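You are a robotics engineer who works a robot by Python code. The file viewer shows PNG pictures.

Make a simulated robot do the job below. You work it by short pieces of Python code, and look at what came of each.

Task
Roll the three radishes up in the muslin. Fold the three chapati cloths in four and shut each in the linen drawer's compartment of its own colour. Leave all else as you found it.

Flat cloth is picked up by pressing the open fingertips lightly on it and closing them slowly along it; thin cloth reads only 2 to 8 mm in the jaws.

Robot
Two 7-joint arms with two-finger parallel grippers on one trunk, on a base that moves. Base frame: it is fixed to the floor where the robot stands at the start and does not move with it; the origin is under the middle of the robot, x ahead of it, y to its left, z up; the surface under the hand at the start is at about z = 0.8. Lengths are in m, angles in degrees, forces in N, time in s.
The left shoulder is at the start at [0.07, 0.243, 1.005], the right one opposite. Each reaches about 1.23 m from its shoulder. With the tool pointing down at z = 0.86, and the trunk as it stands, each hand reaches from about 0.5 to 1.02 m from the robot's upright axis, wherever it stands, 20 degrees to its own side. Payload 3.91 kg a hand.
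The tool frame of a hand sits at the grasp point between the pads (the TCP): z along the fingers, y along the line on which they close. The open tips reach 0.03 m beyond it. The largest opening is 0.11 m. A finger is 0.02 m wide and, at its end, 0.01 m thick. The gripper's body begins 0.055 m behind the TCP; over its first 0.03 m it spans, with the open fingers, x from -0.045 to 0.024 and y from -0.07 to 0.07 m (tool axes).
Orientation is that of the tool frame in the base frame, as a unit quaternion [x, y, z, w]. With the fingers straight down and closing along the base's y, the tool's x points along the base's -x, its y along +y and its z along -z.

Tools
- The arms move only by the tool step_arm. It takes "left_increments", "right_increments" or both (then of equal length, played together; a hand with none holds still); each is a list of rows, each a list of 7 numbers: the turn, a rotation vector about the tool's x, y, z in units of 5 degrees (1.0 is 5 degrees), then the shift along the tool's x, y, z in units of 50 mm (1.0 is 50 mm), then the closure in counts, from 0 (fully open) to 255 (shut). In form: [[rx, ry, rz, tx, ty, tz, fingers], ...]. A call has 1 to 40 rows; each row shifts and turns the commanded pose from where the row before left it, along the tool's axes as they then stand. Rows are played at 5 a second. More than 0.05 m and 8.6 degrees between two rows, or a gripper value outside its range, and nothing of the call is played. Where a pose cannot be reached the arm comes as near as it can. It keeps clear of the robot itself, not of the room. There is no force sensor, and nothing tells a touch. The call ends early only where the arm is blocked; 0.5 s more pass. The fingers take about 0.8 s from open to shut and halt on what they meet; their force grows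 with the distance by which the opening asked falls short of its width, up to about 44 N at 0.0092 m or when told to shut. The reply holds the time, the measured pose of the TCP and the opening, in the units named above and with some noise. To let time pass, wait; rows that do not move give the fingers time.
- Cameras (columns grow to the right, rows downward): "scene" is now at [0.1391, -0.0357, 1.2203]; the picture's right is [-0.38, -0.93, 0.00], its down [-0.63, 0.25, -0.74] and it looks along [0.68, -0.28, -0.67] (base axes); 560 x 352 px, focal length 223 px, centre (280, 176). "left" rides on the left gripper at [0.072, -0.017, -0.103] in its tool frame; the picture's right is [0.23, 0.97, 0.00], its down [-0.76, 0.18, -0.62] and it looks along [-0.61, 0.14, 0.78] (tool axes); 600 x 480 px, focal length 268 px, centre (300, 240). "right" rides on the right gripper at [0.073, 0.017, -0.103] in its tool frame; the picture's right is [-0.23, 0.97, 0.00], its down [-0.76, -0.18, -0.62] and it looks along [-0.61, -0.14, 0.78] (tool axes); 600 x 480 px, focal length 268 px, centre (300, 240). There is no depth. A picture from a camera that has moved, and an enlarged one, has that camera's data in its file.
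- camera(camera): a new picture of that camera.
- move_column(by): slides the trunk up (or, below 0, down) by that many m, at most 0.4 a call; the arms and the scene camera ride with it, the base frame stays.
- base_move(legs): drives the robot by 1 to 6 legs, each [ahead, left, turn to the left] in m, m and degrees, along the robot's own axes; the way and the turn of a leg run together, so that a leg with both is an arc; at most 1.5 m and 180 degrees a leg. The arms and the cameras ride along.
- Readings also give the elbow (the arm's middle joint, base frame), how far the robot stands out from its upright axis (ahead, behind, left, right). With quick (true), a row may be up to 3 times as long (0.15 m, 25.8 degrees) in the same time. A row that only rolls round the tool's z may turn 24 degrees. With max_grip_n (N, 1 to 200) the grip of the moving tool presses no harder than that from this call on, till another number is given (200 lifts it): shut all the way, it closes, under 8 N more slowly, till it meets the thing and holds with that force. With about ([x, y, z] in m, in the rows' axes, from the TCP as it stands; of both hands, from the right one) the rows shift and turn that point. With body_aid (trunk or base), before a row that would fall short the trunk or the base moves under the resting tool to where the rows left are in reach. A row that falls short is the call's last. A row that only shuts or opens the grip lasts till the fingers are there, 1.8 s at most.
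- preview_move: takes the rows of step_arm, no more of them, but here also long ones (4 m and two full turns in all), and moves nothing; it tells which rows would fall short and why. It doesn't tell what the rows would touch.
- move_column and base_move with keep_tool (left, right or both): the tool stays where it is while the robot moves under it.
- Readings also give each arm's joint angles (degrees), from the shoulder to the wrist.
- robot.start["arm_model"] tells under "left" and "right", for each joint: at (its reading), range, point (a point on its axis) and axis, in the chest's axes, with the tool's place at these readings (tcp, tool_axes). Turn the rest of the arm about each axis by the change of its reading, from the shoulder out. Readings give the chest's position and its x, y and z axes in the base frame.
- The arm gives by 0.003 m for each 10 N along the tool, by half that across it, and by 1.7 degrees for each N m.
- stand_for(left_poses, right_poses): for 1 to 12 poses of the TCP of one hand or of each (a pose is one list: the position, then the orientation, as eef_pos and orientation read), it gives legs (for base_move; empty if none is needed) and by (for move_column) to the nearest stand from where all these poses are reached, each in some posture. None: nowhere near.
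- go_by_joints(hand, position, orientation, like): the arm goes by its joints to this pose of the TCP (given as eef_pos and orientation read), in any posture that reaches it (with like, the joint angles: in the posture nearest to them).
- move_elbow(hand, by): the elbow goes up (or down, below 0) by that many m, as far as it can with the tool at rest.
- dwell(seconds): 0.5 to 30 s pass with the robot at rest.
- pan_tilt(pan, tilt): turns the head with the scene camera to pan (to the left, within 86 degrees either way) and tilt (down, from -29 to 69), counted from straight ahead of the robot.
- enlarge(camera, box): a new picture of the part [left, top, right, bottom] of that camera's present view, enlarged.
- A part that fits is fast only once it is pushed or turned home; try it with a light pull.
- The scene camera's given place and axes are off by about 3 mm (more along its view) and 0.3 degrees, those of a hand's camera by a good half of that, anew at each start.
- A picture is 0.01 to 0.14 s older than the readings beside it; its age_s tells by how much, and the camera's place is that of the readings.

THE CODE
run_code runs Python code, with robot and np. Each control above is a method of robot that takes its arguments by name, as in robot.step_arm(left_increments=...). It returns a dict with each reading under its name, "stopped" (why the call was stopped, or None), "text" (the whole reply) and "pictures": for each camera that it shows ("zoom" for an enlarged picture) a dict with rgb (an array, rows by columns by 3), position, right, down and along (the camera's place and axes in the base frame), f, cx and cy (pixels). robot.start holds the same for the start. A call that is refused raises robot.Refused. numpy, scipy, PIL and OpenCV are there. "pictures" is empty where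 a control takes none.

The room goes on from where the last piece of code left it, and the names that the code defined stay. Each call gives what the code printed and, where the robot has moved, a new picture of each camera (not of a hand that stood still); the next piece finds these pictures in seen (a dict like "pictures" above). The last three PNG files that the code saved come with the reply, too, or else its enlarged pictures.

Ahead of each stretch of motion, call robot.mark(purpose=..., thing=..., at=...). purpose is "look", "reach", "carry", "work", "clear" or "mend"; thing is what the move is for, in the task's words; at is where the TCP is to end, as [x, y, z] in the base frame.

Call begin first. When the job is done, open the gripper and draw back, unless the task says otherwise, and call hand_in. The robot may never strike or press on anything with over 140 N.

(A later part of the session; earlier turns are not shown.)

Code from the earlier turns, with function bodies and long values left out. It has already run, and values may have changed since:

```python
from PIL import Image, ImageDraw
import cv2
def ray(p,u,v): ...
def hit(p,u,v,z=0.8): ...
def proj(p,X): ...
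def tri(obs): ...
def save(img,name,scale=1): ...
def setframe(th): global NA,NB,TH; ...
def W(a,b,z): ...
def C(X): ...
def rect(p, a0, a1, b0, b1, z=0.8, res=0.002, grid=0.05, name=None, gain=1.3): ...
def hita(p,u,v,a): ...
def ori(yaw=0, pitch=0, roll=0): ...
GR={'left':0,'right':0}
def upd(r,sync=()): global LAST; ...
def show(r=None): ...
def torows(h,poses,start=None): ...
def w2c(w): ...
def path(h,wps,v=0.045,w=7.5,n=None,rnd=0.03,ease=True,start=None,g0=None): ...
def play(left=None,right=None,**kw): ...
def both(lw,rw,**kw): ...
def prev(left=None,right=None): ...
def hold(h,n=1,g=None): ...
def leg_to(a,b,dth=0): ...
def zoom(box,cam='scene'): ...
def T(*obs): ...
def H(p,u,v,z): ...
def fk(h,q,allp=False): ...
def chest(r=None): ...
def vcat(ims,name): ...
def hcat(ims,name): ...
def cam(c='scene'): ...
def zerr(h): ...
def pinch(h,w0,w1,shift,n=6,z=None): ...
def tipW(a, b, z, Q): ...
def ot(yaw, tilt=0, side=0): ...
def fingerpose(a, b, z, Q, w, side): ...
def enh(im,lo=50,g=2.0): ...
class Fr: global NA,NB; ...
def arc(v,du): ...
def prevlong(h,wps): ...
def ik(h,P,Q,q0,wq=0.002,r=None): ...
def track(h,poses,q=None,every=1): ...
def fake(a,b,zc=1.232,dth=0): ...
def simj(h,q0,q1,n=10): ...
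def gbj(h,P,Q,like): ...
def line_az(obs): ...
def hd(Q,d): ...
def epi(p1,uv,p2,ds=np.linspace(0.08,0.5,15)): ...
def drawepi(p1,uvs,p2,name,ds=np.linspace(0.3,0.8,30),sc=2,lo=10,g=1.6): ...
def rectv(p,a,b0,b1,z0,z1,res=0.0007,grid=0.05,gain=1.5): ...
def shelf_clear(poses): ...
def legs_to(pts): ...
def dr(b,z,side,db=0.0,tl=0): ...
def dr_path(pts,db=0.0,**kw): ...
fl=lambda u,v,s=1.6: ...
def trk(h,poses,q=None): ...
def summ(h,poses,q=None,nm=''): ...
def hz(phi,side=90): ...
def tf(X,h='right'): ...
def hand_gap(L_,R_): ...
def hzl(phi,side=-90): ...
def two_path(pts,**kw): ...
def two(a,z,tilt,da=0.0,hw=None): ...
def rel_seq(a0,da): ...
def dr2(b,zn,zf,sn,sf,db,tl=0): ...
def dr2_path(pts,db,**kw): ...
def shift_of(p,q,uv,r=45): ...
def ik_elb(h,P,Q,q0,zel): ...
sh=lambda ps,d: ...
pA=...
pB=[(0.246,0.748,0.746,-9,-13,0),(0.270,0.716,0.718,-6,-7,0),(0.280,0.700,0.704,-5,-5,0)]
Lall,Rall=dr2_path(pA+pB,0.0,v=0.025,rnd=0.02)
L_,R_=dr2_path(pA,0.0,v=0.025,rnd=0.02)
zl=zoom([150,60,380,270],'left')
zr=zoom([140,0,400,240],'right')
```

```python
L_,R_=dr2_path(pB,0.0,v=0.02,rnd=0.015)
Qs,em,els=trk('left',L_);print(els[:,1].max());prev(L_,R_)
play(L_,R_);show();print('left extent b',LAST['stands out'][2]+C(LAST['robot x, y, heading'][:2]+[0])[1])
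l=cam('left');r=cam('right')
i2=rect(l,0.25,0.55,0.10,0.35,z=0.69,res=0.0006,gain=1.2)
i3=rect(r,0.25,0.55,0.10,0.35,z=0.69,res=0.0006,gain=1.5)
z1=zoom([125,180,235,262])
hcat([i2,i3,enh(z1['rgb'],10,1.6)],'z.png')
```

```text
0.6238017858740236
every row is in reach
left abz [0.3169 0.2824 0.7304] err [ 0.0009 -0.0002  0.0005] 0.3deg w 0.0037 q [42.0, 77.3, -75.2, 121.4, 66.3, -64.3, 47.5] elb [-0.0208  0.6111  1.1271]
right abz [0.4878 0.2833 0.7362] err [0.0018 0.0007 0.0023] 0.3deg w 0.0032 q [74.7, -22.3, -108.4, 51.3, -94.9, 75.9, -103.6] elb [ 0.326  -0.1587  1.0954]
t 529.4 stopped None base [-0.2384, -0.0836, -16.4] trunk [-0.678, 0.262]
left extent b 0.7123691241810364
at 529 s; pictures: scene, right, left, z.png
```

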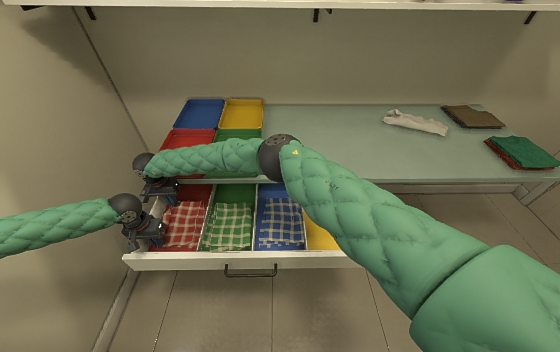

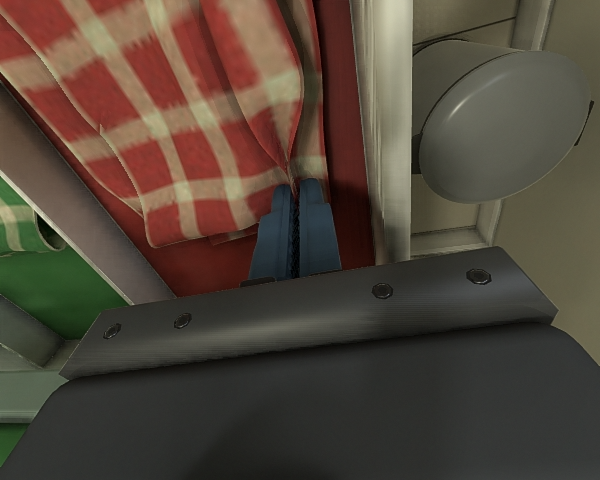

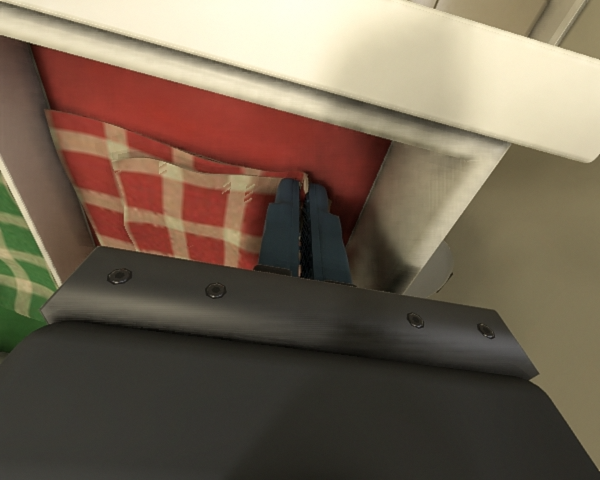

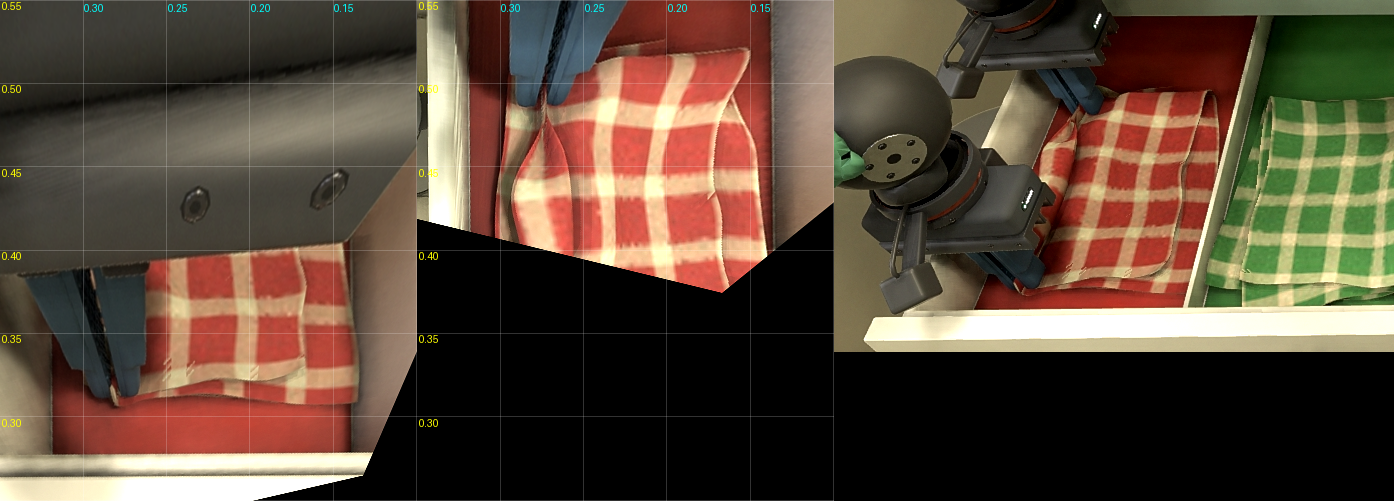

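```python
robot.mark(purpose='clear',thing='red chapati cloth',at=[float(x) for x in dr2(0.27,0.85,0.85,0,0,0.0)[0][0]])
seq=[(0.2805,0.7005,0.7035,-5,0.016),(0.281,0.701,0.704,-5,0.016),(0.2815,0.702,0.705,-5,0.016),(0.284,0.708,0.710,-5,0.016),(0.288,0.718,0.719,-4.5,0.016),(0.291,0.732,0.732,-4,0.016),(0.291,0.755,0.755,-3,0.018),(0.287,0.785,0.785,-1,0.022),(0.275,0.82,0.82,1,0.028),(0.262,0.842,0.842,2,0.034),(0.255,0.85,0.85,2,0.036)]
L_=[(*dr2(b,zn,zf,s,s,0.0)[0],w2c(w)) for b,zn,zf,s,w in seq];R_=[(*dr2(b,zn,zf,s,s,0.0)[1],w2c(w)) for b,zn,zf,s,w in seq]
Qs,em,els=trk('left',L_);print(els[:,1].max());prev(L_,R_)
play(L_,R_);show()
l=cam('left');r=cam('right')
i2=rect(l,0.25,0.56,0.10,0.35,z=0.69,res=0.0006,gain=1.2)
i3=rect(r,0.25,0.56,0.10,0.35,z=0.69,res=0.0006,gain=1.6)
z1=zoom([125,180,235,262])
hcat([i2,i3,enh(z1['rgb'],10,1.6)],'z.png')
```

```text
0.6316121674709027
every row is in reach
left abz [0.3155 0.255  0.8804] err [-0.0005  0.0011  0.0004] 0.1deg w 0.0357 q [52.9, 79.0, -70.6, 132.2, 71.7, -83.5, 54.2] elb [-0.0121  0.6212  1.1573]
right abz [0.4877 0.2554 0.8801] err [0.0017 0.0014 0.0001] 0.3deg w 0.0362 q [82.7, -12.5, -98.6, 69.6, -94.3, 78.6, -97.5] elb [ 0.3764 -0.2433  1.1606]
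t 537.8 stopped None base [-0.2384, -0.0836, -16.4] trunk [-0.678, 0.262]
at 538 s; pictures: scene, right, left, z.png
```

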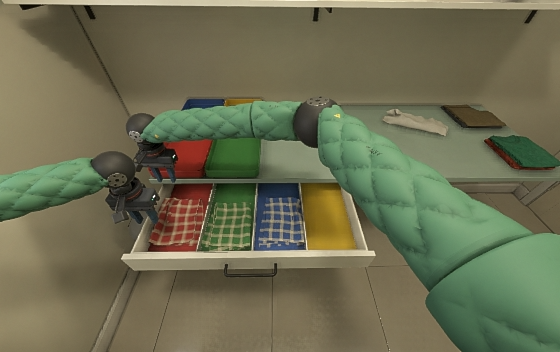

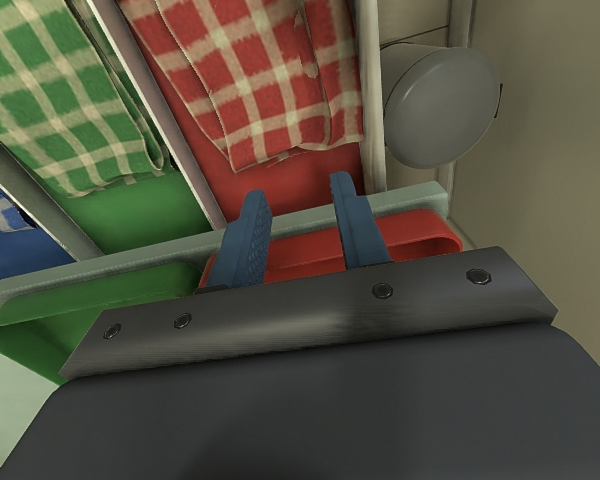

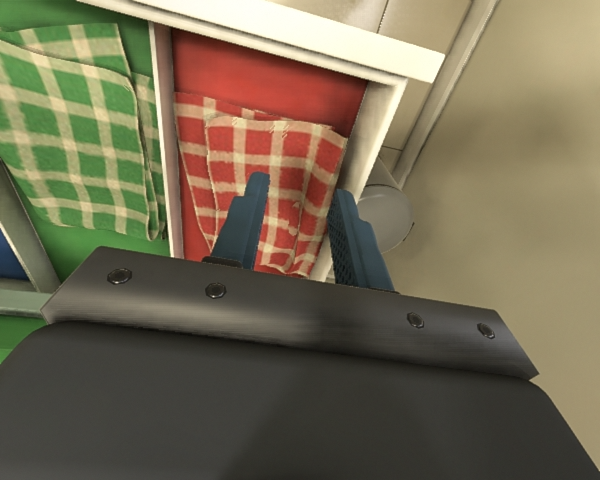

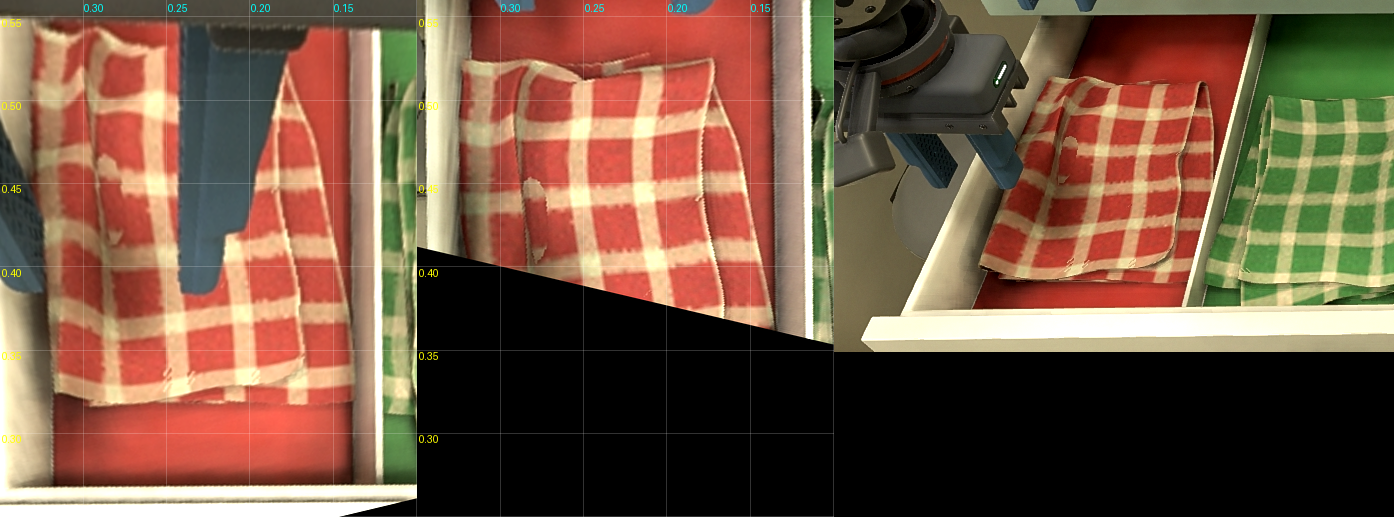

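```python
zr=zoom([200,70,380,200],'right');zl=zoom([160,70,360,290],'left');zs=zoom([145,190,215,252])
save(enh(zr['rgb'],10,1.6),'a.png',2);save(enh(zl['rgb'],10,1.2),'b.png',2);save(enh(zs['rgb'],10,1.6),'c.png',2)
```

```text
at 538 s; pictures: a.png, b.png, c.png
```

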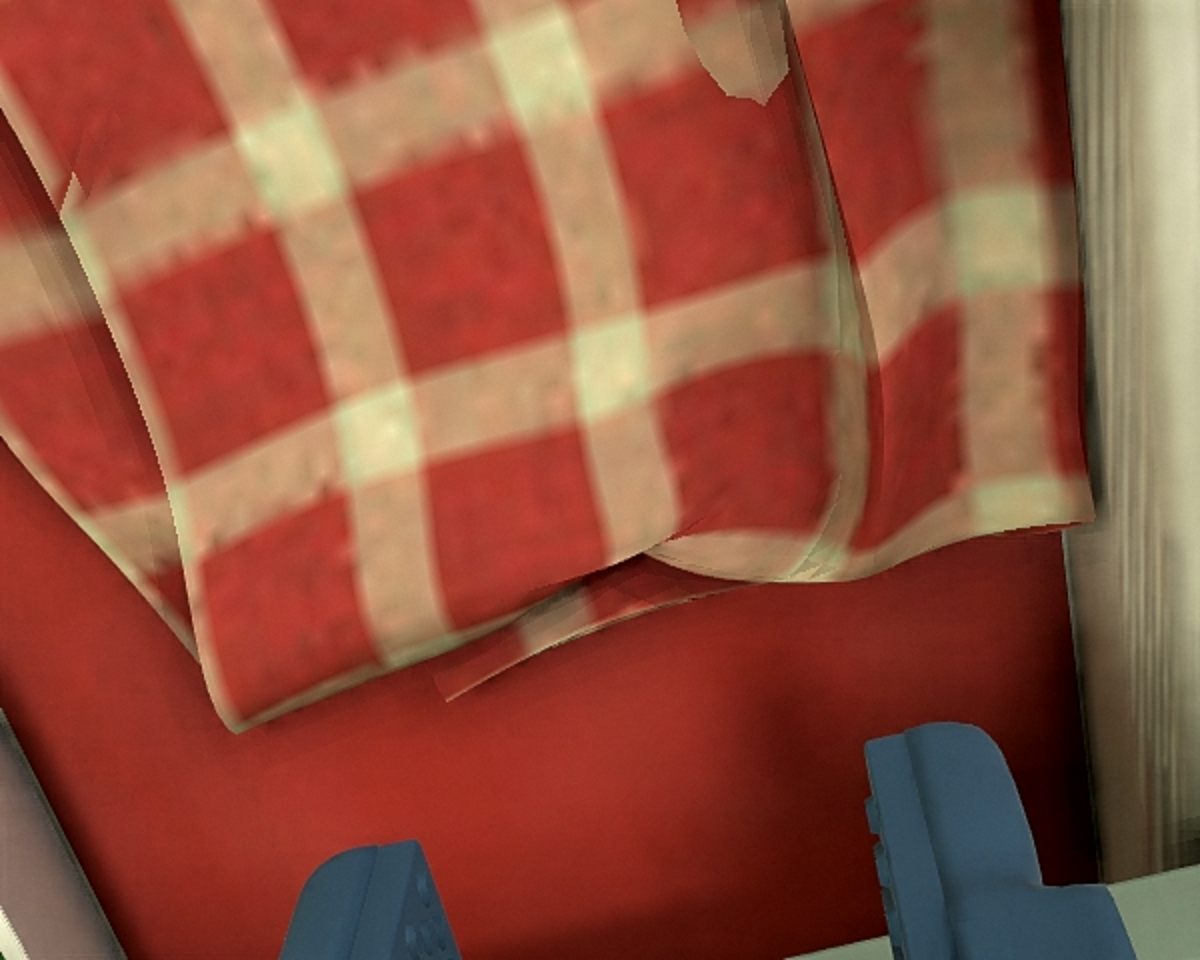

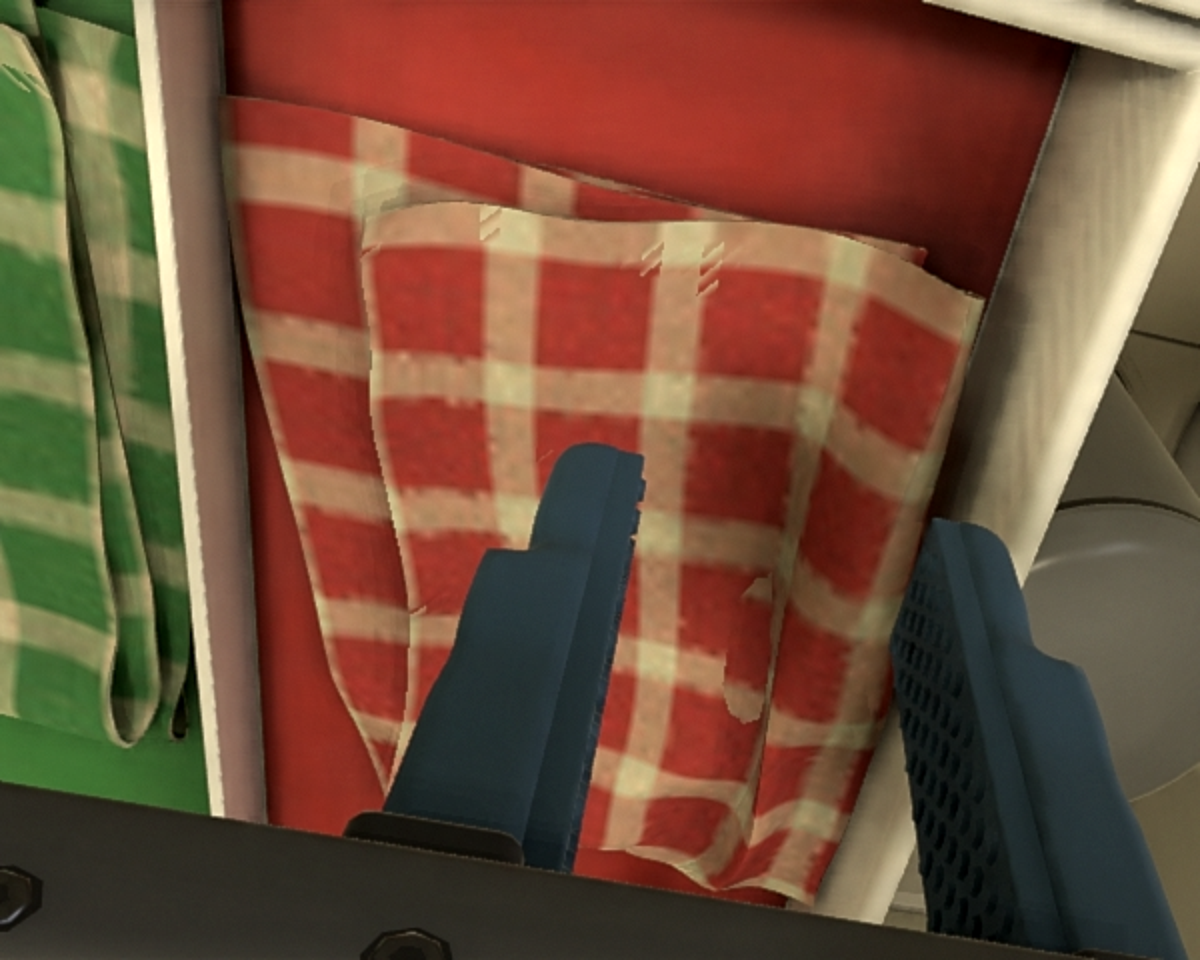

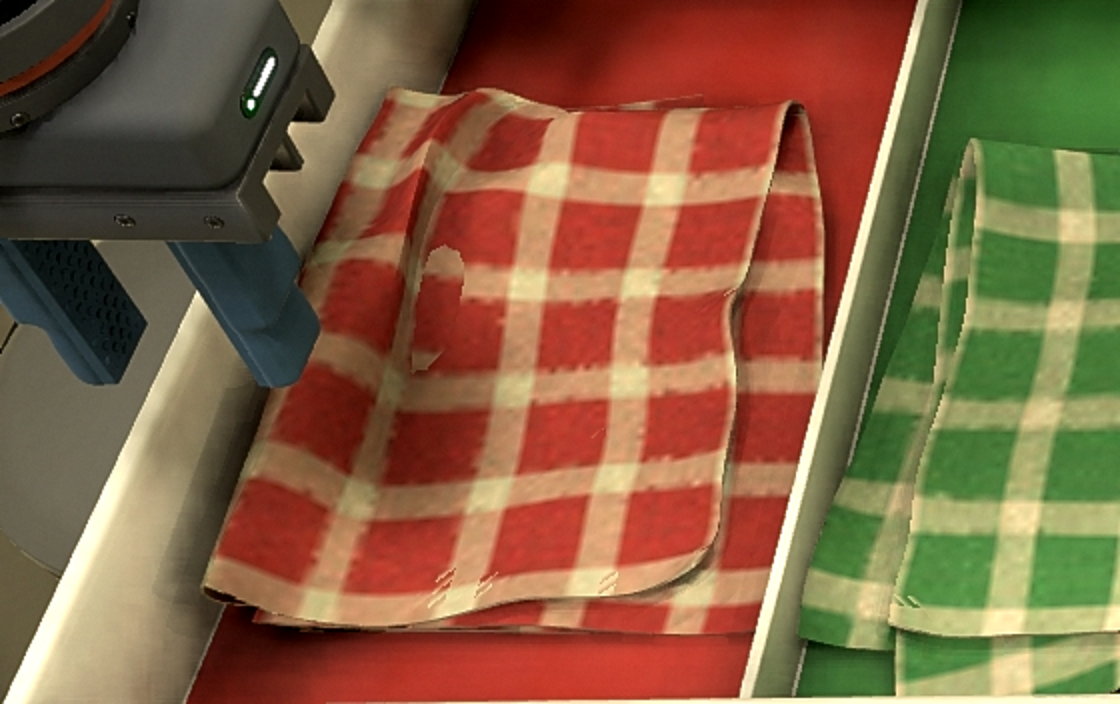

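```python
zh=zoom([205,245,295,295]);save(enh(zh['rgb'],10,1.2),'a.png',2)
Qd=ot(-90,62)
Ph=W(0.189,-0.049,0.7255);Ppre=Ph-Qd.apply([0,0,0.06])
Lw=[(W(0.24,0.12,0.89),ot(-35,20),None),(W(0.135,-0.02,0.82),ot(-75,48),None),(Ppre,Qd,w2c(0.04))]
Rw=[(W(0.46,0.0,0.96),ot(0,2),None),(W(0.36,-0.40,1.0),ot(0,8),w2c(0.08))]
L_,R_=both(Lw,Rw,v=0.045,w=8.2,rnd=0.07)
summ('left',L_);summ('right',R_);print(hand_gap(L_,R_));track('left',L_,every=3)
Qe=ot(-90,68);Pe=W(0.540,-0.049,0.726)
Lpush=path('left',[(Ph,Qd),(Pe,Qe)],start=(Ppre,Qd),v=0.03)
q=trk('left',L_)[0][-1];summ('left',Lpush,q)
prev(L_+Lpush,R_)
```

```text
n 17 err 0.754 end [  24.   44. -100.  140.  -45. -100.    1.] q4max 144 q5 -45..69 q6 -111..-83 q7 1..53 step 18 elb [0.04 0.45 0.84]
 n 17 err 0.000 end [  95.   64. -102.  134. -101.   80. -109.] q4max 134 q5 -101..-94 q6 79..81 q7 -109..-92 step 6 elb [ 0.13 -0.85  1.26]
[0.032 0.049 0.069 0.091 0.114 0.139 0.162 0.183 0.203 0.225 0.247 0.271
 0.296 0.323 0.354 0.383 0.396]
0 [0.31 0.24 0.88] [ 53.  78. -71. 133.  69. -84.  53.] 0.000 elb [-0.    0.62  1.14]
3 [0.27 0.17 0.89] [ 52.  75. -74. 143.  55. -84.  49.] 0.000 elb [0.02 0.62 1.12]
4 [0.26 0.15 0.89] [ 51.  72. -74. 144.  53. -84.  45.] 0.136 elb [0.03 0.61 1.11]
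5 [0.24 0.13 0.89] [ 50.  70. -75. 144.  51. -84.  41.] 0.308 elb [0.05 0.6  1.09]
6 [0.23 0.11 0.88] [ 49.  66. -75. 144.  47. -88.  38.] 0.470 elb [0.07 0.58 1.06]
7 [0.21 0.09 0.87] [ 46.  61. -75. 144.  40. -93.  36.] 0.607 elb [0.09 0.56 1.03]
8 [0.2  0.07 0.86] [  42.   55.  -76.  144.   30. -100.   33.] 0.705 elb [0.1  0.52 0.98]
9 [0.19 0.05 0.85] [  37.   50.  -79.  144.   15. -107.   29.] 0.754 elb [0.1  0.49 0.93]
10 [0.17 0.03 0.84] [  32.   46.  -83.  144.   -3. -111.   23.] 0.740 elb [0.09 0.46 0.88]
11 [0.16 0.01 0.83] [  28.   44.  -88.  144.  -18. -110.   18.] 0.670 elb [0.06 0.45 0.86]
12 [ 0.14 -0.01  0.82] [  25.   44.  -91.  144.  -28. -107.   12.] 0.544 elb [0.05 0.45 0.85]
13 [ 0.14 -0.02  0.81] [  23.   44.  -93.  144.  -34. -104.    8.] 0.347 elb [0.03 0.45 0.84]
14 [ 0.14 -0.04  0.79] [  24.   45.  -95.  144.  -37. -102.    5.] 0.097 elb [0.03 0.45 0.85]
15 [ 0.14 -0.04  0.76] [  24.   44.  -98.  142.  -42. -100.    2.] 0.000 elb [0.03 0.45 0.85]
16 [ 0.14 -0.05  0.75] [  24.   44. -100.  140.  -45. -100.    1.] 0.000 elb [0.04 0.45 0.84]
 n 15 err 0.000 end [ 45.  38. -85. 107. -21. -70.   3.] q4max 138 q5 -43..-21 q6 -98..-70 q7 2..3 step 3 elb [0.19 0.41 0.91]
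left hand would fall short: row 5, 6, 7, 8, 9, 10, 11, 12, 13, 14 (row 5: joint 4 at its end (1 is at the shoulder); short by 0.019 m and 5.0 degrees; another posture of the arm reaches the last pose; with body_aid the robot looks for a place from which the rows are in reach)
at 538 s; pictures: scene, a.png
```

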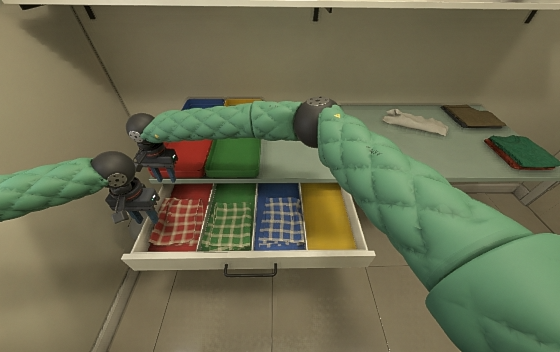

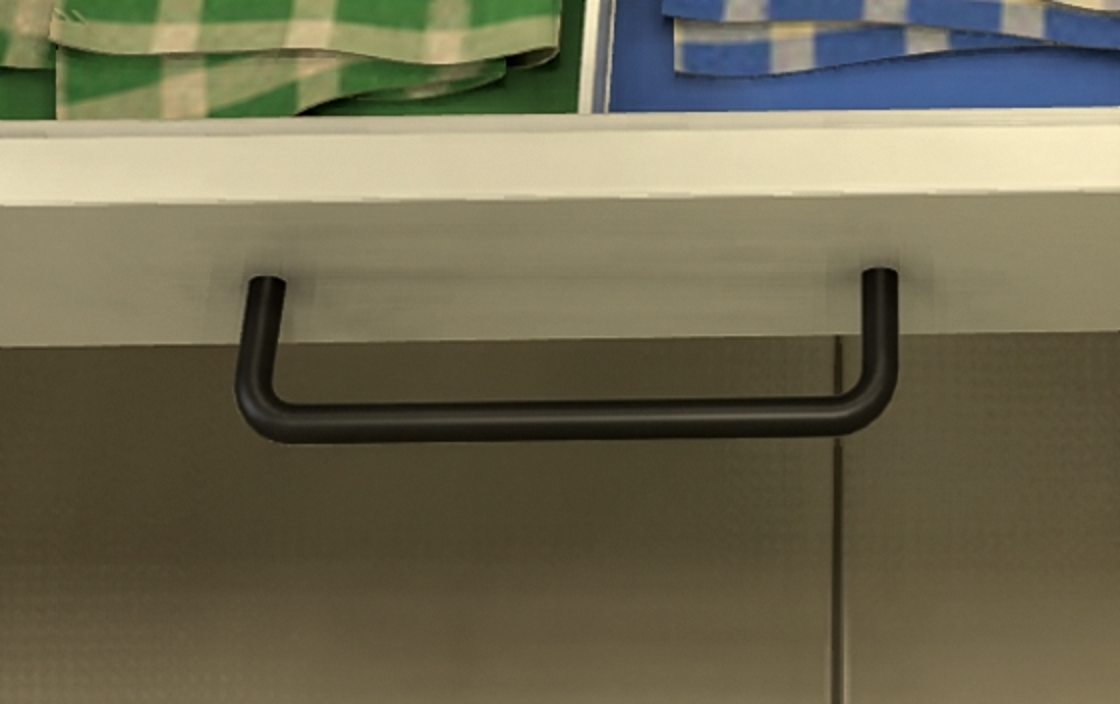

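```python
print(H(zh,565/2,420/2,0.719),H(zh,290/2,424/2,0.719),H(zh,830/2,416/2,0.719))
for t0,t1,sd in [(45,68,0),(55,70,8),(35,70,10)]:
    Qd=ot(-90,t0,sd);bar=W(0.201,-0.049,0.719);Ph=bar-Qd.apply([0,0,0.014]);Ppre=Ph-Qd.apply([0,0,0.055])
    Rw=[(W(0.44,0.02,0.90),ot(-22,5),None),(W(0.24,-0.08,0.87),ot(-62,t0*0.6,sd*0.6),None),(Ppre,Qd,w2c(0.04))]
    R_=path('right',Rw,v=0.045,w=8.2,rnd=0.07)
    q=summ('right',R_,nm=(t0,t1,sd))
    Qe=ot(-90,t1,sd);Pe=bar+NA*0.352-Qe.apply([0,0,0.014])
    Rp=path('right',[(Ph,Qd),(Pe,Qe)],start=(Ppre,Qd),v=0.03)
    summ('right',Rp,q,nm='    push');prev(right=R_+Rp)
```

```text
[ 0.2084 -0.0518  0.719 ] [0.2081 0.0179 0.719 ] [ 0.2088 -0.1191  0.719 ]
(45, 68, 0) n 16 err 0.000 end [  67.    6. -124.  132. -164.  113.   42.] q4max 136 q5 -164..-95 q6 78..113 q7 -94..42 step 13 elb [ 0.35 -0.41  1.01]
    push n 15 err 0.000 end [  91.   -5. -146.   97. -164.   80.   57.] q4max 130 q5 -164..-164 q6 80..111 q7 42..57 step 4 elb [ 0.4  -0.32  1.22]
every row is in reach
(55, 70, 8) n 17 err 0.000 end [  81.   -9. -142.  132. -164.  111.   65.] q4max 138 q5 -164..-95 q6 78..111 q7 -94..65 step 23 elb [ 0.38 -0.28  1.12]
    push n 15 err 0.256 end [  93.   -5. -147.   98. -164.   77.   58.] q4max 131 q5 -164..-164 q6 77..109 q7 58..68 step 4 elb [ 0.4  -0.32  1.23]
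right hand would fall short: row 24, 26, 28, 30, 32 (row 24: joint 3, 5 at its end (1 is at the shoulder); short by 0.019 m and 1.0 degrees; another posture of the arm reaches the last pose; with body_aid the robot looks for a place from which the rows are in reach)
(35, 70, 10) n 16 err 0.000 end [  69.   14. -122.  136. -164.   96.   38.] q4max 137 q5 -164..-95 q6 78..97 q7 -94..38 step 12 elb [ 0.35 -0.49  1.03]
    push n 15 err 0.314 end [  93.   -5. -147.   98. -164.   75.   58.] q4max 134 q5 -164..-164 q6 75..94 q7 39..66 step 5 elb [ 0.4  -0.32  1.23]
right hand would fall short: row 26, 27, 28, 29, 30 (row 26: joint 3, 5 at its end (1 is at the shoulder); short by 0.029 m and 3.0 degrees; another posture of the arm reaches the last pose; with body_aid the robot looks for a place from which the rows are in reach)
at 538 s; pictures: scene
```

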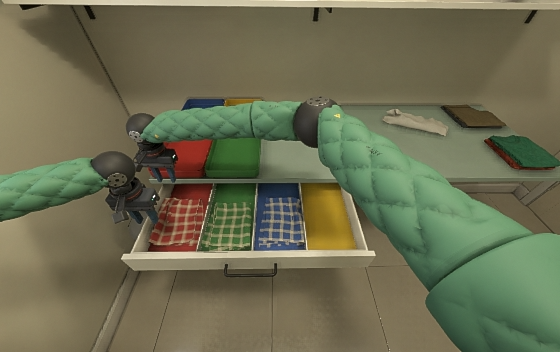

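```python
barb=-0.065
def on_bar(a,tilt,back=0.0,b=barb):
    Q=ot(-90,tilt);return W(a,b,0.719)-Q.apply([0,0,0.013+back]),Q
for t0 in (14,20,26):
    Lw=[(W(0.31,0.05,0.87),ot(-40,3),None),(W(0.225,-0.06,0.835),ot(-78,t0*0.5),w2c(0.034)),(*on_bar(0.203,t0,0.05),w2c(0.032))]
    Rw=[(W(0.47,0.0,0.95),ot(0,2),None),(W(0.38,-0.42,1.0),ot(0,8),w2c(0.08))]
    L_,R_=both(Lw,Rw,v=0.045,w=8.2,rnd=0.05)
    q=summ('left',L_,nm=t0);print(hand_gap(L_,R_).min())
    Lp=path('left',[on_bar(0.203,t0),on_bar(0.30,42),on_bar(0.43,64),on_bar(0.553,68)],start=L_[-1][:2],v=0.03,w=6)
    summ('left',Lp,q,nm='   push');prev(L_+Lp,R_)
```

```text
14 n 17 err 0.000 end [ 55.  41. -99. 141.  35. -95.  11.] q4max 141 q5 35..71 q6 -95..-85 q7 11..53 step 7 elb [0.22 0.43 0.97]
0.022
   push n 16 err 0.000 end [  60.   36. -104.  106.  -16.  -75.   16.] q4max 139 q5 -17..34 q6 -93..-75 q7 9..16 step 6 elb [0.26 0.39 0.99]
every row is in reach
20 n 17 err 0.000 end [  54.   41. -102.  142.   27.  -97.   13.] q4max 142 q5 27..71 q6 -97..-85 q7 13..53 step 8 elb [0.22 0.43 0.97]
0.022
   push n 15 err 0.000 end [  61.   35. -105.  106.  -16.  -75.   17.] q4max 140 q5 -17..26 q6 -95..-75 q7 12..17 step 6 elb [0.27 0.38 0.99]
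every row is in reach
26 n 17 err 0.000 end [  54.   40. -105.  143.   18.  -99.   15.] q4max 143 q5 18..71 q6 -99..-85 q7 15..53 step 9 elb [0.22 0.42 0.96]
0.022
   push n 15 err 0.000 end [  62.   35. -106.  106.  -16.  -75.   18.] q4max 141 q5 -16..17 q6 -97..-75 q7 13..18 step 4 elb [0.27 0.38 1.  ]
every row is in reach
at 538 s; pictures: scene
```

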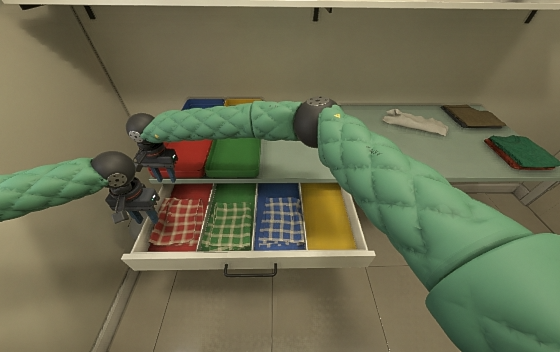

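```python
t0=22
Lw=[(W(0.31,0.05,0.875),ot(-40,3),None),(W(0.21,-0.06,0.84),ot(-78,11),w2c(0.034)),(*on_bar(0.203,t0,0.05),w2c(0.032))]
Rw=[(W(0.47,0.0,0.95),ot(0,2),None),(W(0.38,-0.42,1.0),ot(0,8),w2c(0.10))]
L_,R_=both(Lw,Rw,v=0.045,w=8.2,rnd=0.05)
summ('left',L_);print(hand_gap(L_,R_).min());r_=prev(L_,R_)
if 'every row' in r_['text']:
    robot.mark(purpose='reach',thing='linen drawer',at=[float(x) for x in on_bar(0.203,t0)[0]])
    play(L_,R_);show()
    zG=zoom([135,170,320,285]);save(enh(zG['rgb'],10,1.4),'zG.png',2)
    l=cam('left');im=Image.fromarray(l['rgb']).resize((1200,960),Image.BICUBIC);d=ImageDraw.Draw(im)
    for a_0,c in ((0.201,'red'),(0.208,'cyan')):
        q=[proj(l,W(a_0,b,0.719))*2 for b in (0.0,-0.04,-0.08,-0.12)];d.line([tuple(p) for p in q],fill=c)
    im.save('a.png')
```

```text
n 17 err 0.000 end [  54.   40. -103.  143.   24.  -97.   14.] q4max 143 q5 24..71 q6 -98..-85 q7 14..53 step 8 elb [0.22 0.42 0.97]
0.022
every row is in reach
left abz [ 0.1783 -0.0648  0.7767] err [-0.0011  0.0002 -0.0007] 0.2deg w 0.0324 q [52.8, 41.9, -102.4, 143.5, 21.9, -96.7, 13.2] elb [0.2051 0.4254 0.9692]
right abz [ 0.3802 -0.4195  0.9999] err [ 0.0002  0.0005 -0.0001] 0.5deg w 0.1007 q [96.0, 64.1, -102.0, 132.3, -100.1, 80.0, -111.6] elb [ 0.123  -0.8635  1.2512]
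t 542.3 stopped None base [-0.2384, -0.0836, -16.4] trunk [-0.678, 0.262]
at 542 s; pictures: scene, right, left, zG.png, a.png
```

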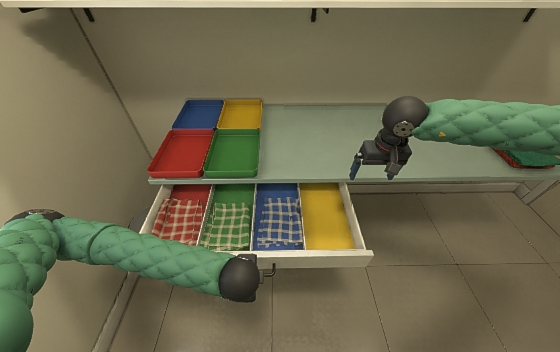

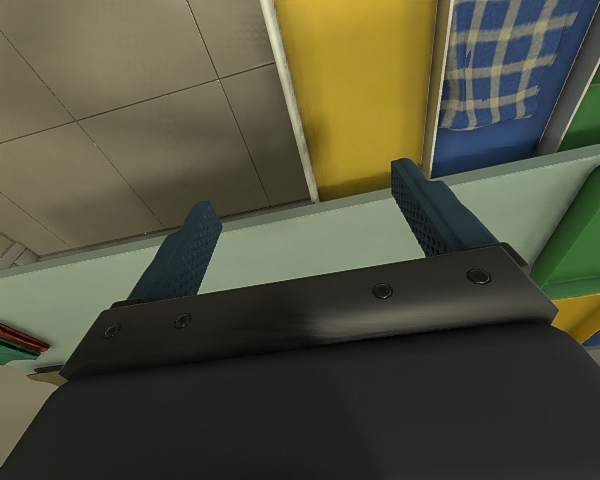

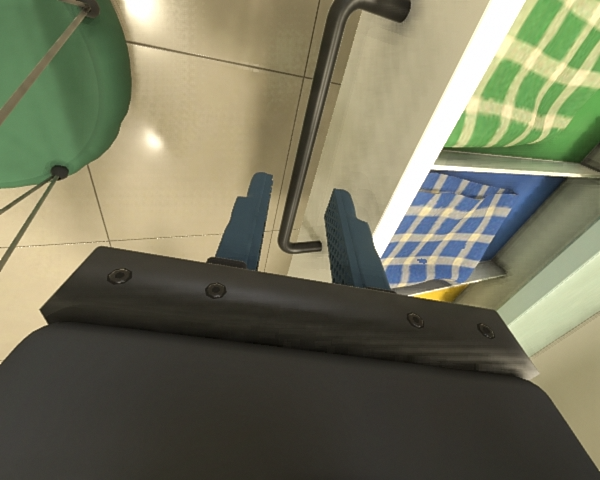

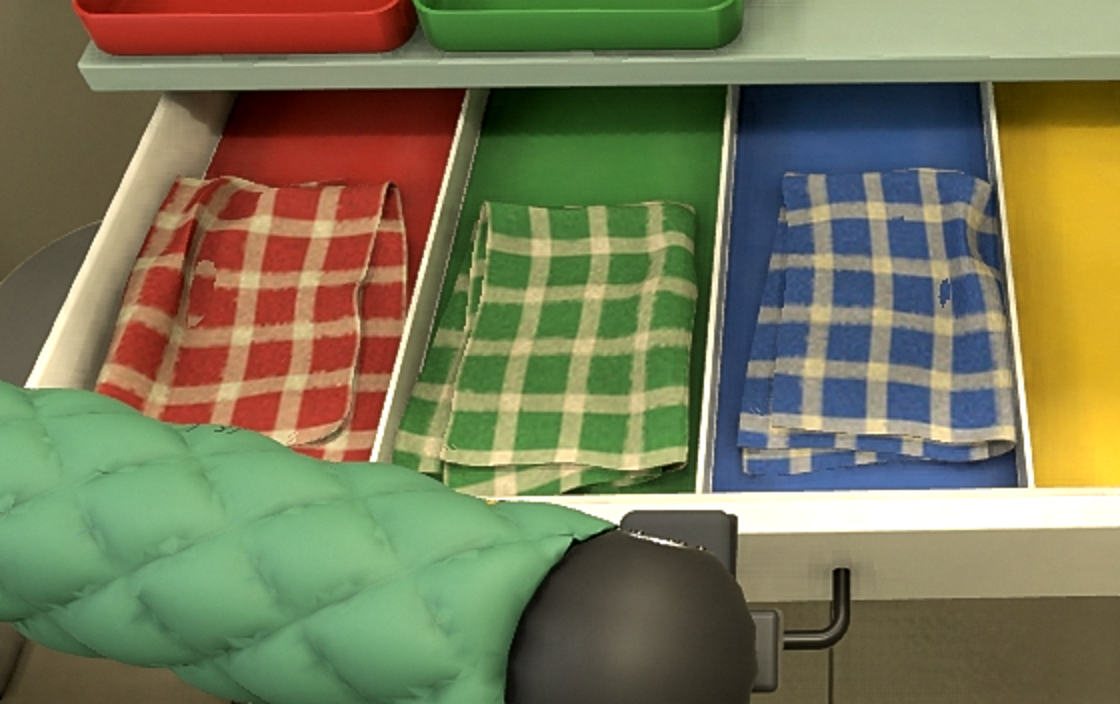

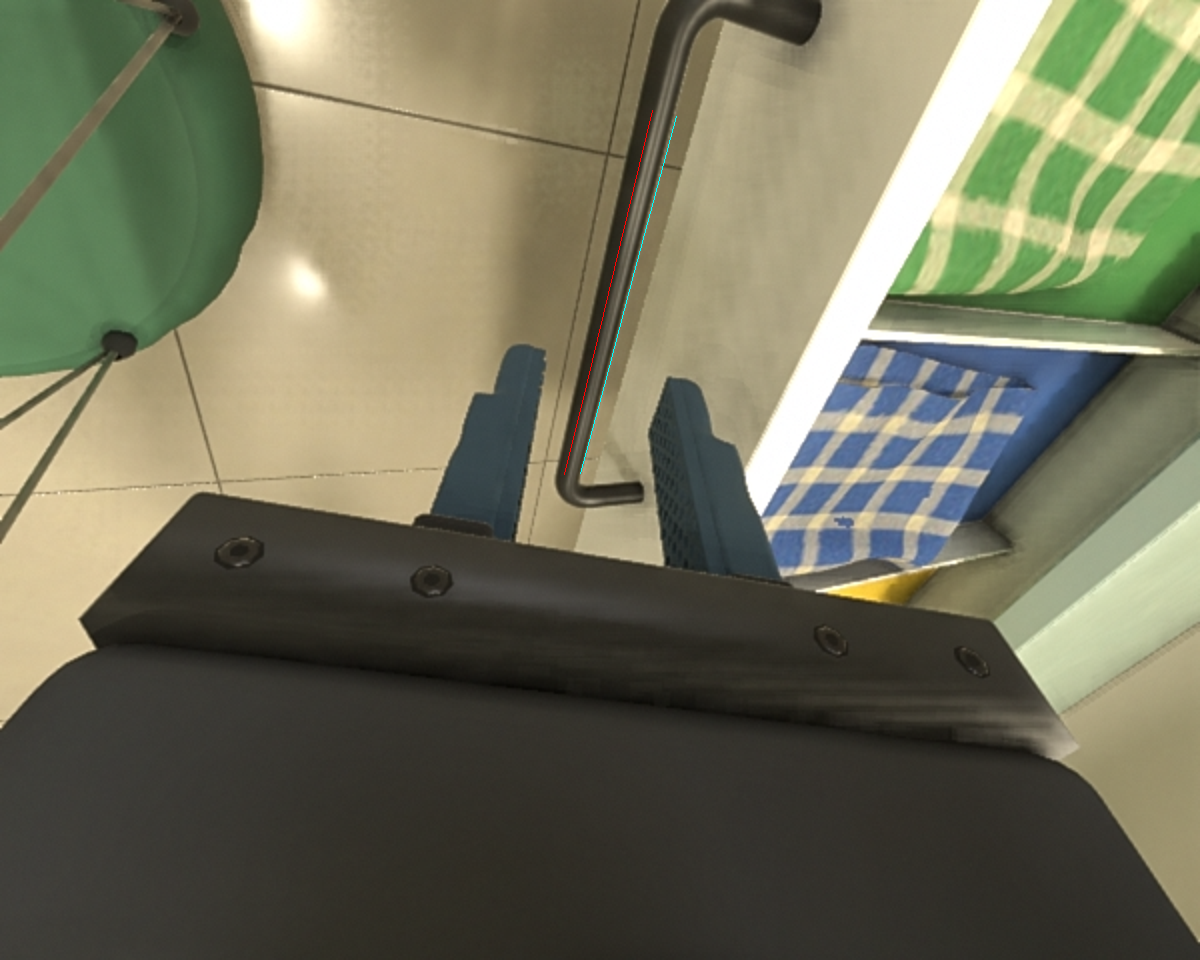

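```python
zl=zoom([400,150,540,262],'left');save(enh(zl['rgb'],10,1.1),'a.png',2)
zr=zoom([430,0,590,140],'right');save(enh(zr['rgb'],5,1.8),'b.png',2)
```

```text
at 542 s; pictures: a.png, b.png
```

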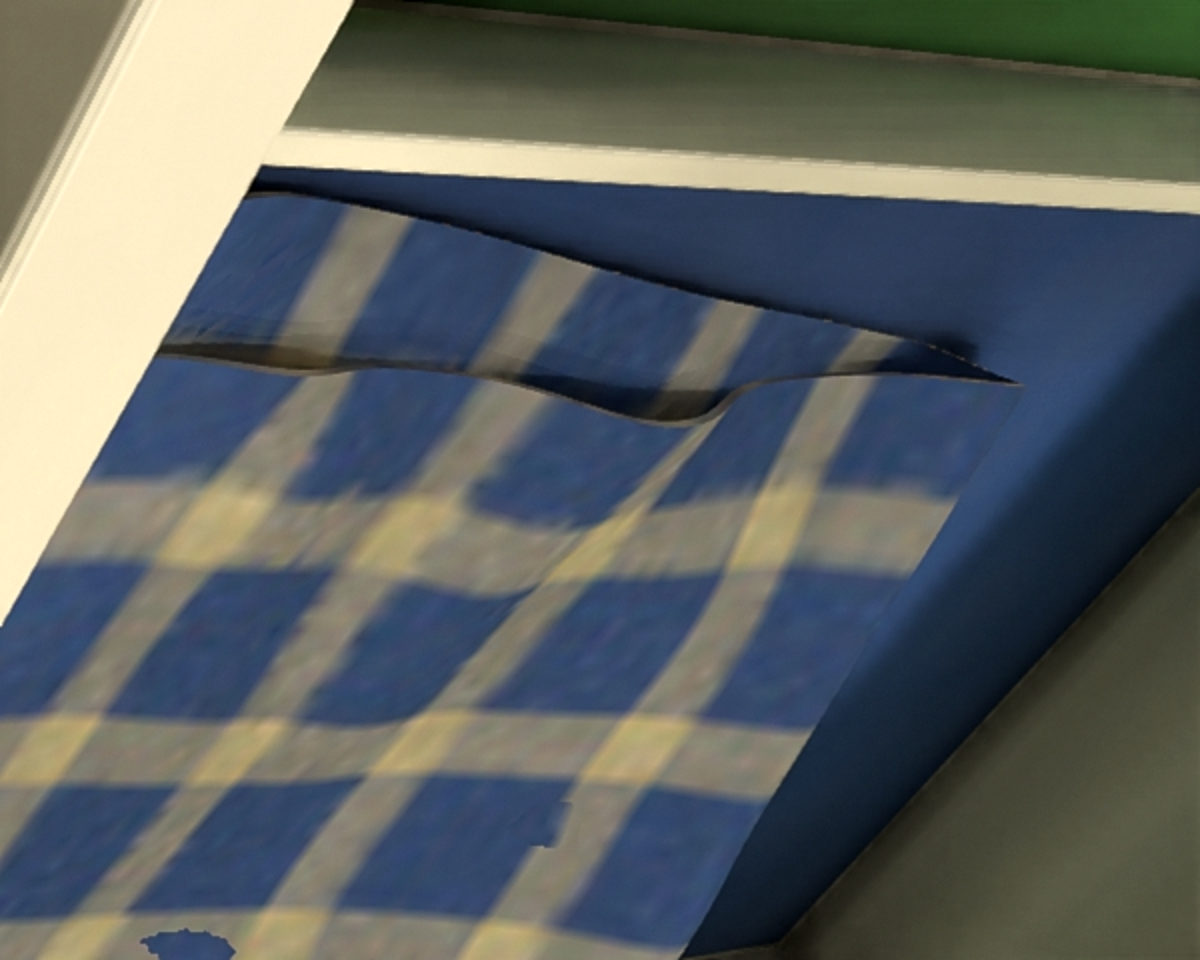

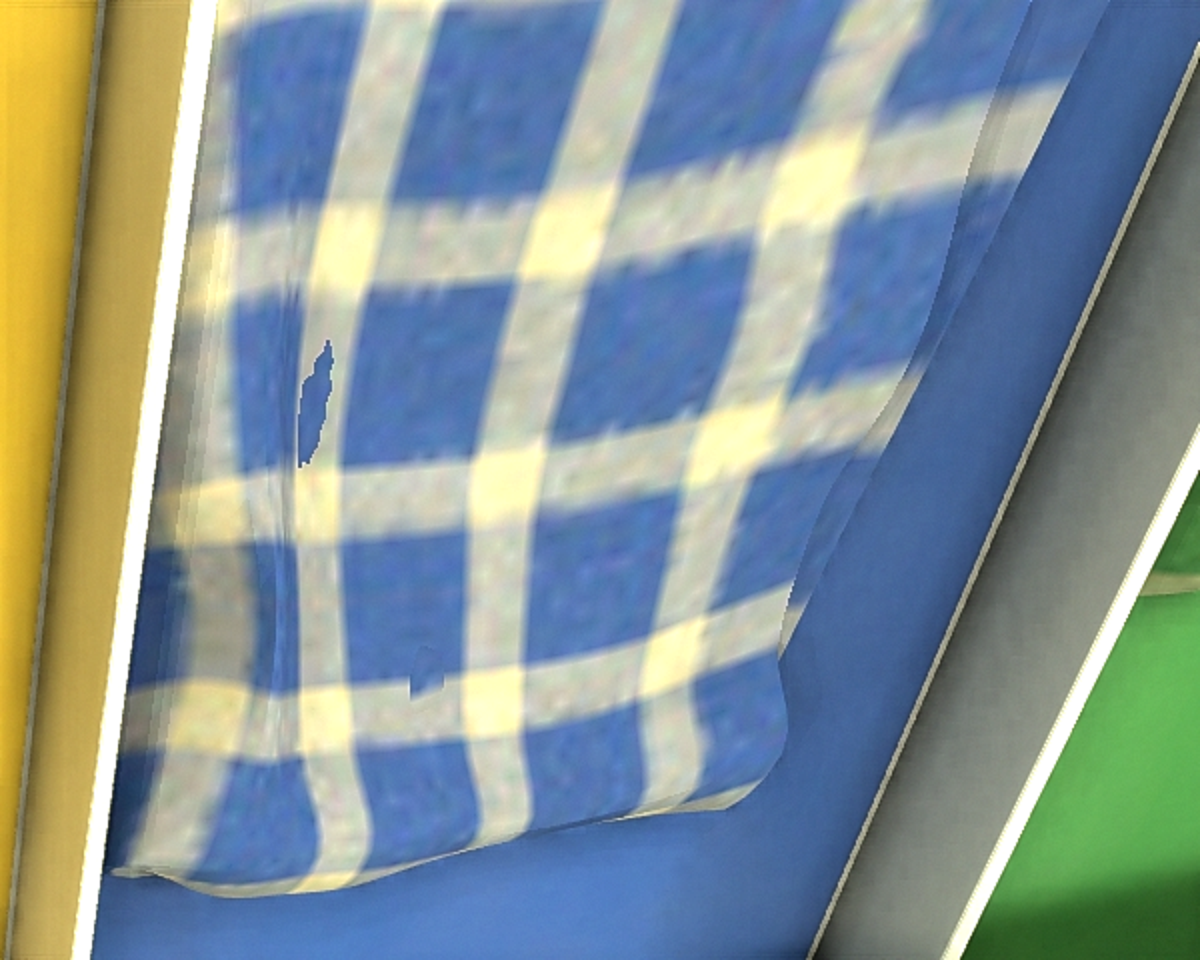

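```python
L_=path('left',[(*on_bar(0.2025,t0),w2c(0.032))],v=0.02)
robot.mark(purpose='reach',thing='linen drawer',at=[float(x) for x in on_bar(0.2025,t0)[0]])
L_+=[(*on_bar(0.2025+0.0006*i,t0+0.5*i),w2c(w)) for i,w in enumerate((0.022,0.012,0.004,0.002),1)]
play(L_,max_grip_n=25);show()
if 0.007<LAST['left_grip_width']<0.016:
    robot.mark(purpose='work',thing='linen drawer',at=[float(x) for x in on_bar(0.554,68)[0]])
    Lp=path('left',[on_bar(0.30,43),on_bar(0.42,64),on_bar(0.52,68)],v=0.026,w=5)
    Lp=Lp[:-1]+[(*on_bar(a,68),GR['left']) for a in (0.524,0.537,0.546,0.551,0.553)]
    print([round(C(p[0])[0],3) for p in Lp]);r_=prev(Lp)
    play(Lp);show()
    zG=zoom([135,150,400,260]);save(enh(zG['rgb'],10,1.5),'zG.png',2)
```

```text
left abz [ 0.1977 -0.0644  0.7296] err [-0.0019  0.0006 -0.0013] 0.6deg w 0.0098 q [50.7, 41.9, -103.7, 138.2, 16.6, -92.7, 12.4] elb [0.1945 0.428  0.9561]
right abz [ 0.3813 -0.4182  1.0007] err [0.0013 0.0018 0.0007] 0.5deg w 0.1007 q [96.0, 64.1, -102.0, 132.2, -100.0, 80.0, -111.7] elb [ 0.1195 -0.8621  1.2535]
t 544.5 stopped None base [-0.2384, -0.0836, -16.4] trunk [-0.678, 0.262]
[np.float64(0.213), np.float64(0.235), np.float64(0.258), np.float64(0.28), np.float64(0.304), np.float64(0.328), np.float64(0.352), np.float64(0.376), np.float64(0.4), np.float64(0.424), np.float64(0.449), np.float64(0.473), np.float64(0.497), np.float64(0.512), np.float64(0.525), np.float64(0.534), np.float64(0.539), np.float64(0.541)]
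every row is in reach
left abz [ 0.5388 -0.0622  0.723 ] err [-0.0022  0.0028 -0.0009] 0.2deg w 0.0097 q [59.4, 36.9, -103.5, 107.7, -17.2, -74.8, 16.6] elb [0.2551 0.3887 0.9957]
right abz [ 0.381  -0.4183  1.0008] err [0.001  0.0017 0.0008] 0.4deg w 0.1007 q [96.0, 64.2, -102.0, 132.3, -100.0, 80.0, -111.6] elb [ 0.1181 -0.8618  1.25  ]
t 548.4 stopped None base [-0.2384, -0.0836, -16.4] trunk [-0.678, 0.262]
at 548 s; pictures: scene, left, zG.png
```

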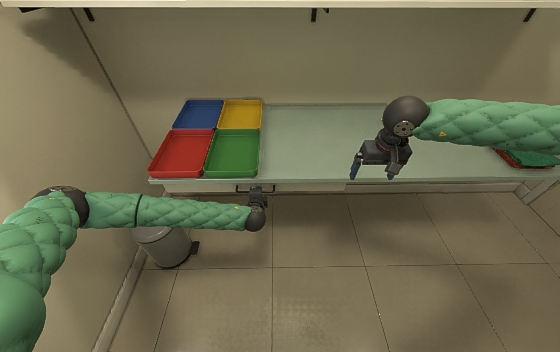

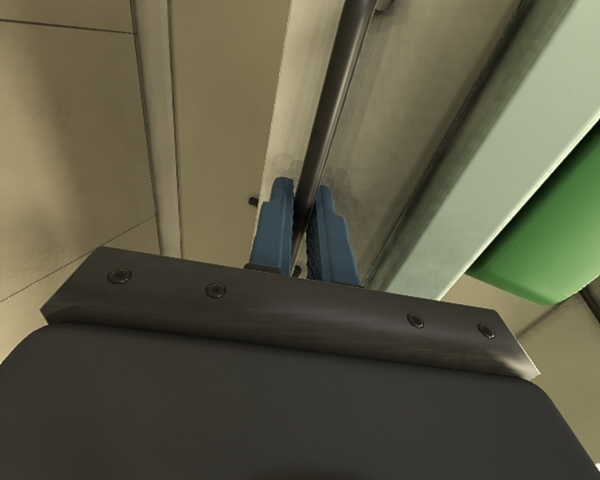

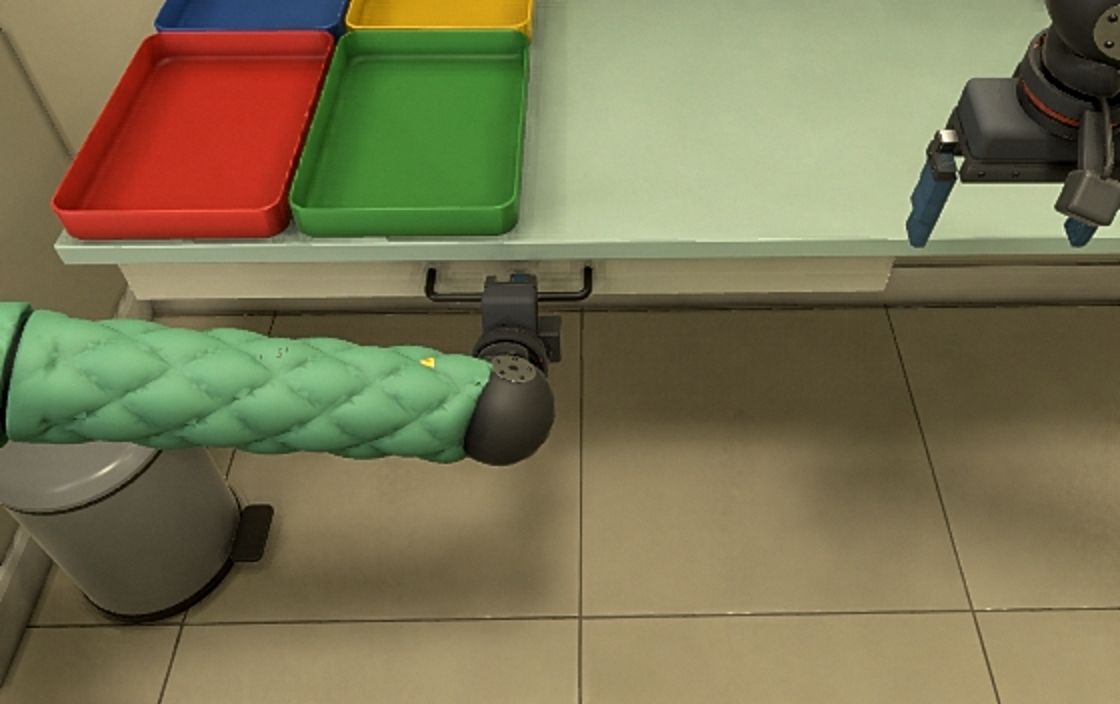

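```python
zh=zoom([225,175,290,205]);save(enh(zh['rgb'],10,1.6),'a.png',2)
def bar_a(z):
    g=cv2.cvtColor(np.ascontiguousarray(z['rgb']),cv2.COLOR_RGB2GRAY).astype(float)
    out=[]
    for b in (0.0,-0.01,-0.105):
        aa=np.arange(0.52,0.59,0.0005);uv=np.array([proj(z,W(a,b,0.719)) for a in aa]).astype(np.float32)
        v=cv2.remap(g.astype(np.float32),uv[:,0:1],uv[:,1:2],cv2.INTER_LINEAR).ravel();m=v<(v.min()+np.median(v))/2
        out.append(round(float((aa[m].min()+aa[m].max())/2),4))
    return out
print('before',bar_a(zh))
play([(*on_bar(a,68),GR['left']) for a in (0.555,0.557,0.558)]);show()
zh2=zoom([225,175,290,205]);print('after',bar_a(zh2))
```

```text
before [0.5485, 0.5485, 0.5487]
left abz [ 0.5426 -0.0614  0.7215] err [-0.0033  0.0036 -0.0024] 0.2deg w 0.0097 q [59.5, 36.8, -103.3, 107.2, -17.1, -74.3, 16.6] elb [0.2535 0.3871 0.9964]
right abz [ 0.3812 -0.4183  1.0006] err [0.0012 0.0017 0.0006] 0.5deg w 0.1007 q [96.0, 64.2, -102.0, 132.3, -100.0, 80.0, -111.6] elb [ 0.1208 -0.8635  1.2538]
t 549.3 stopped None base [-0.2384, -0.0836, -16.4] trunk [-0.678, 0.262]
after [0.5512, 0.5512, 0.5512]
at 549 s; pictures: scene, left, a.png
```

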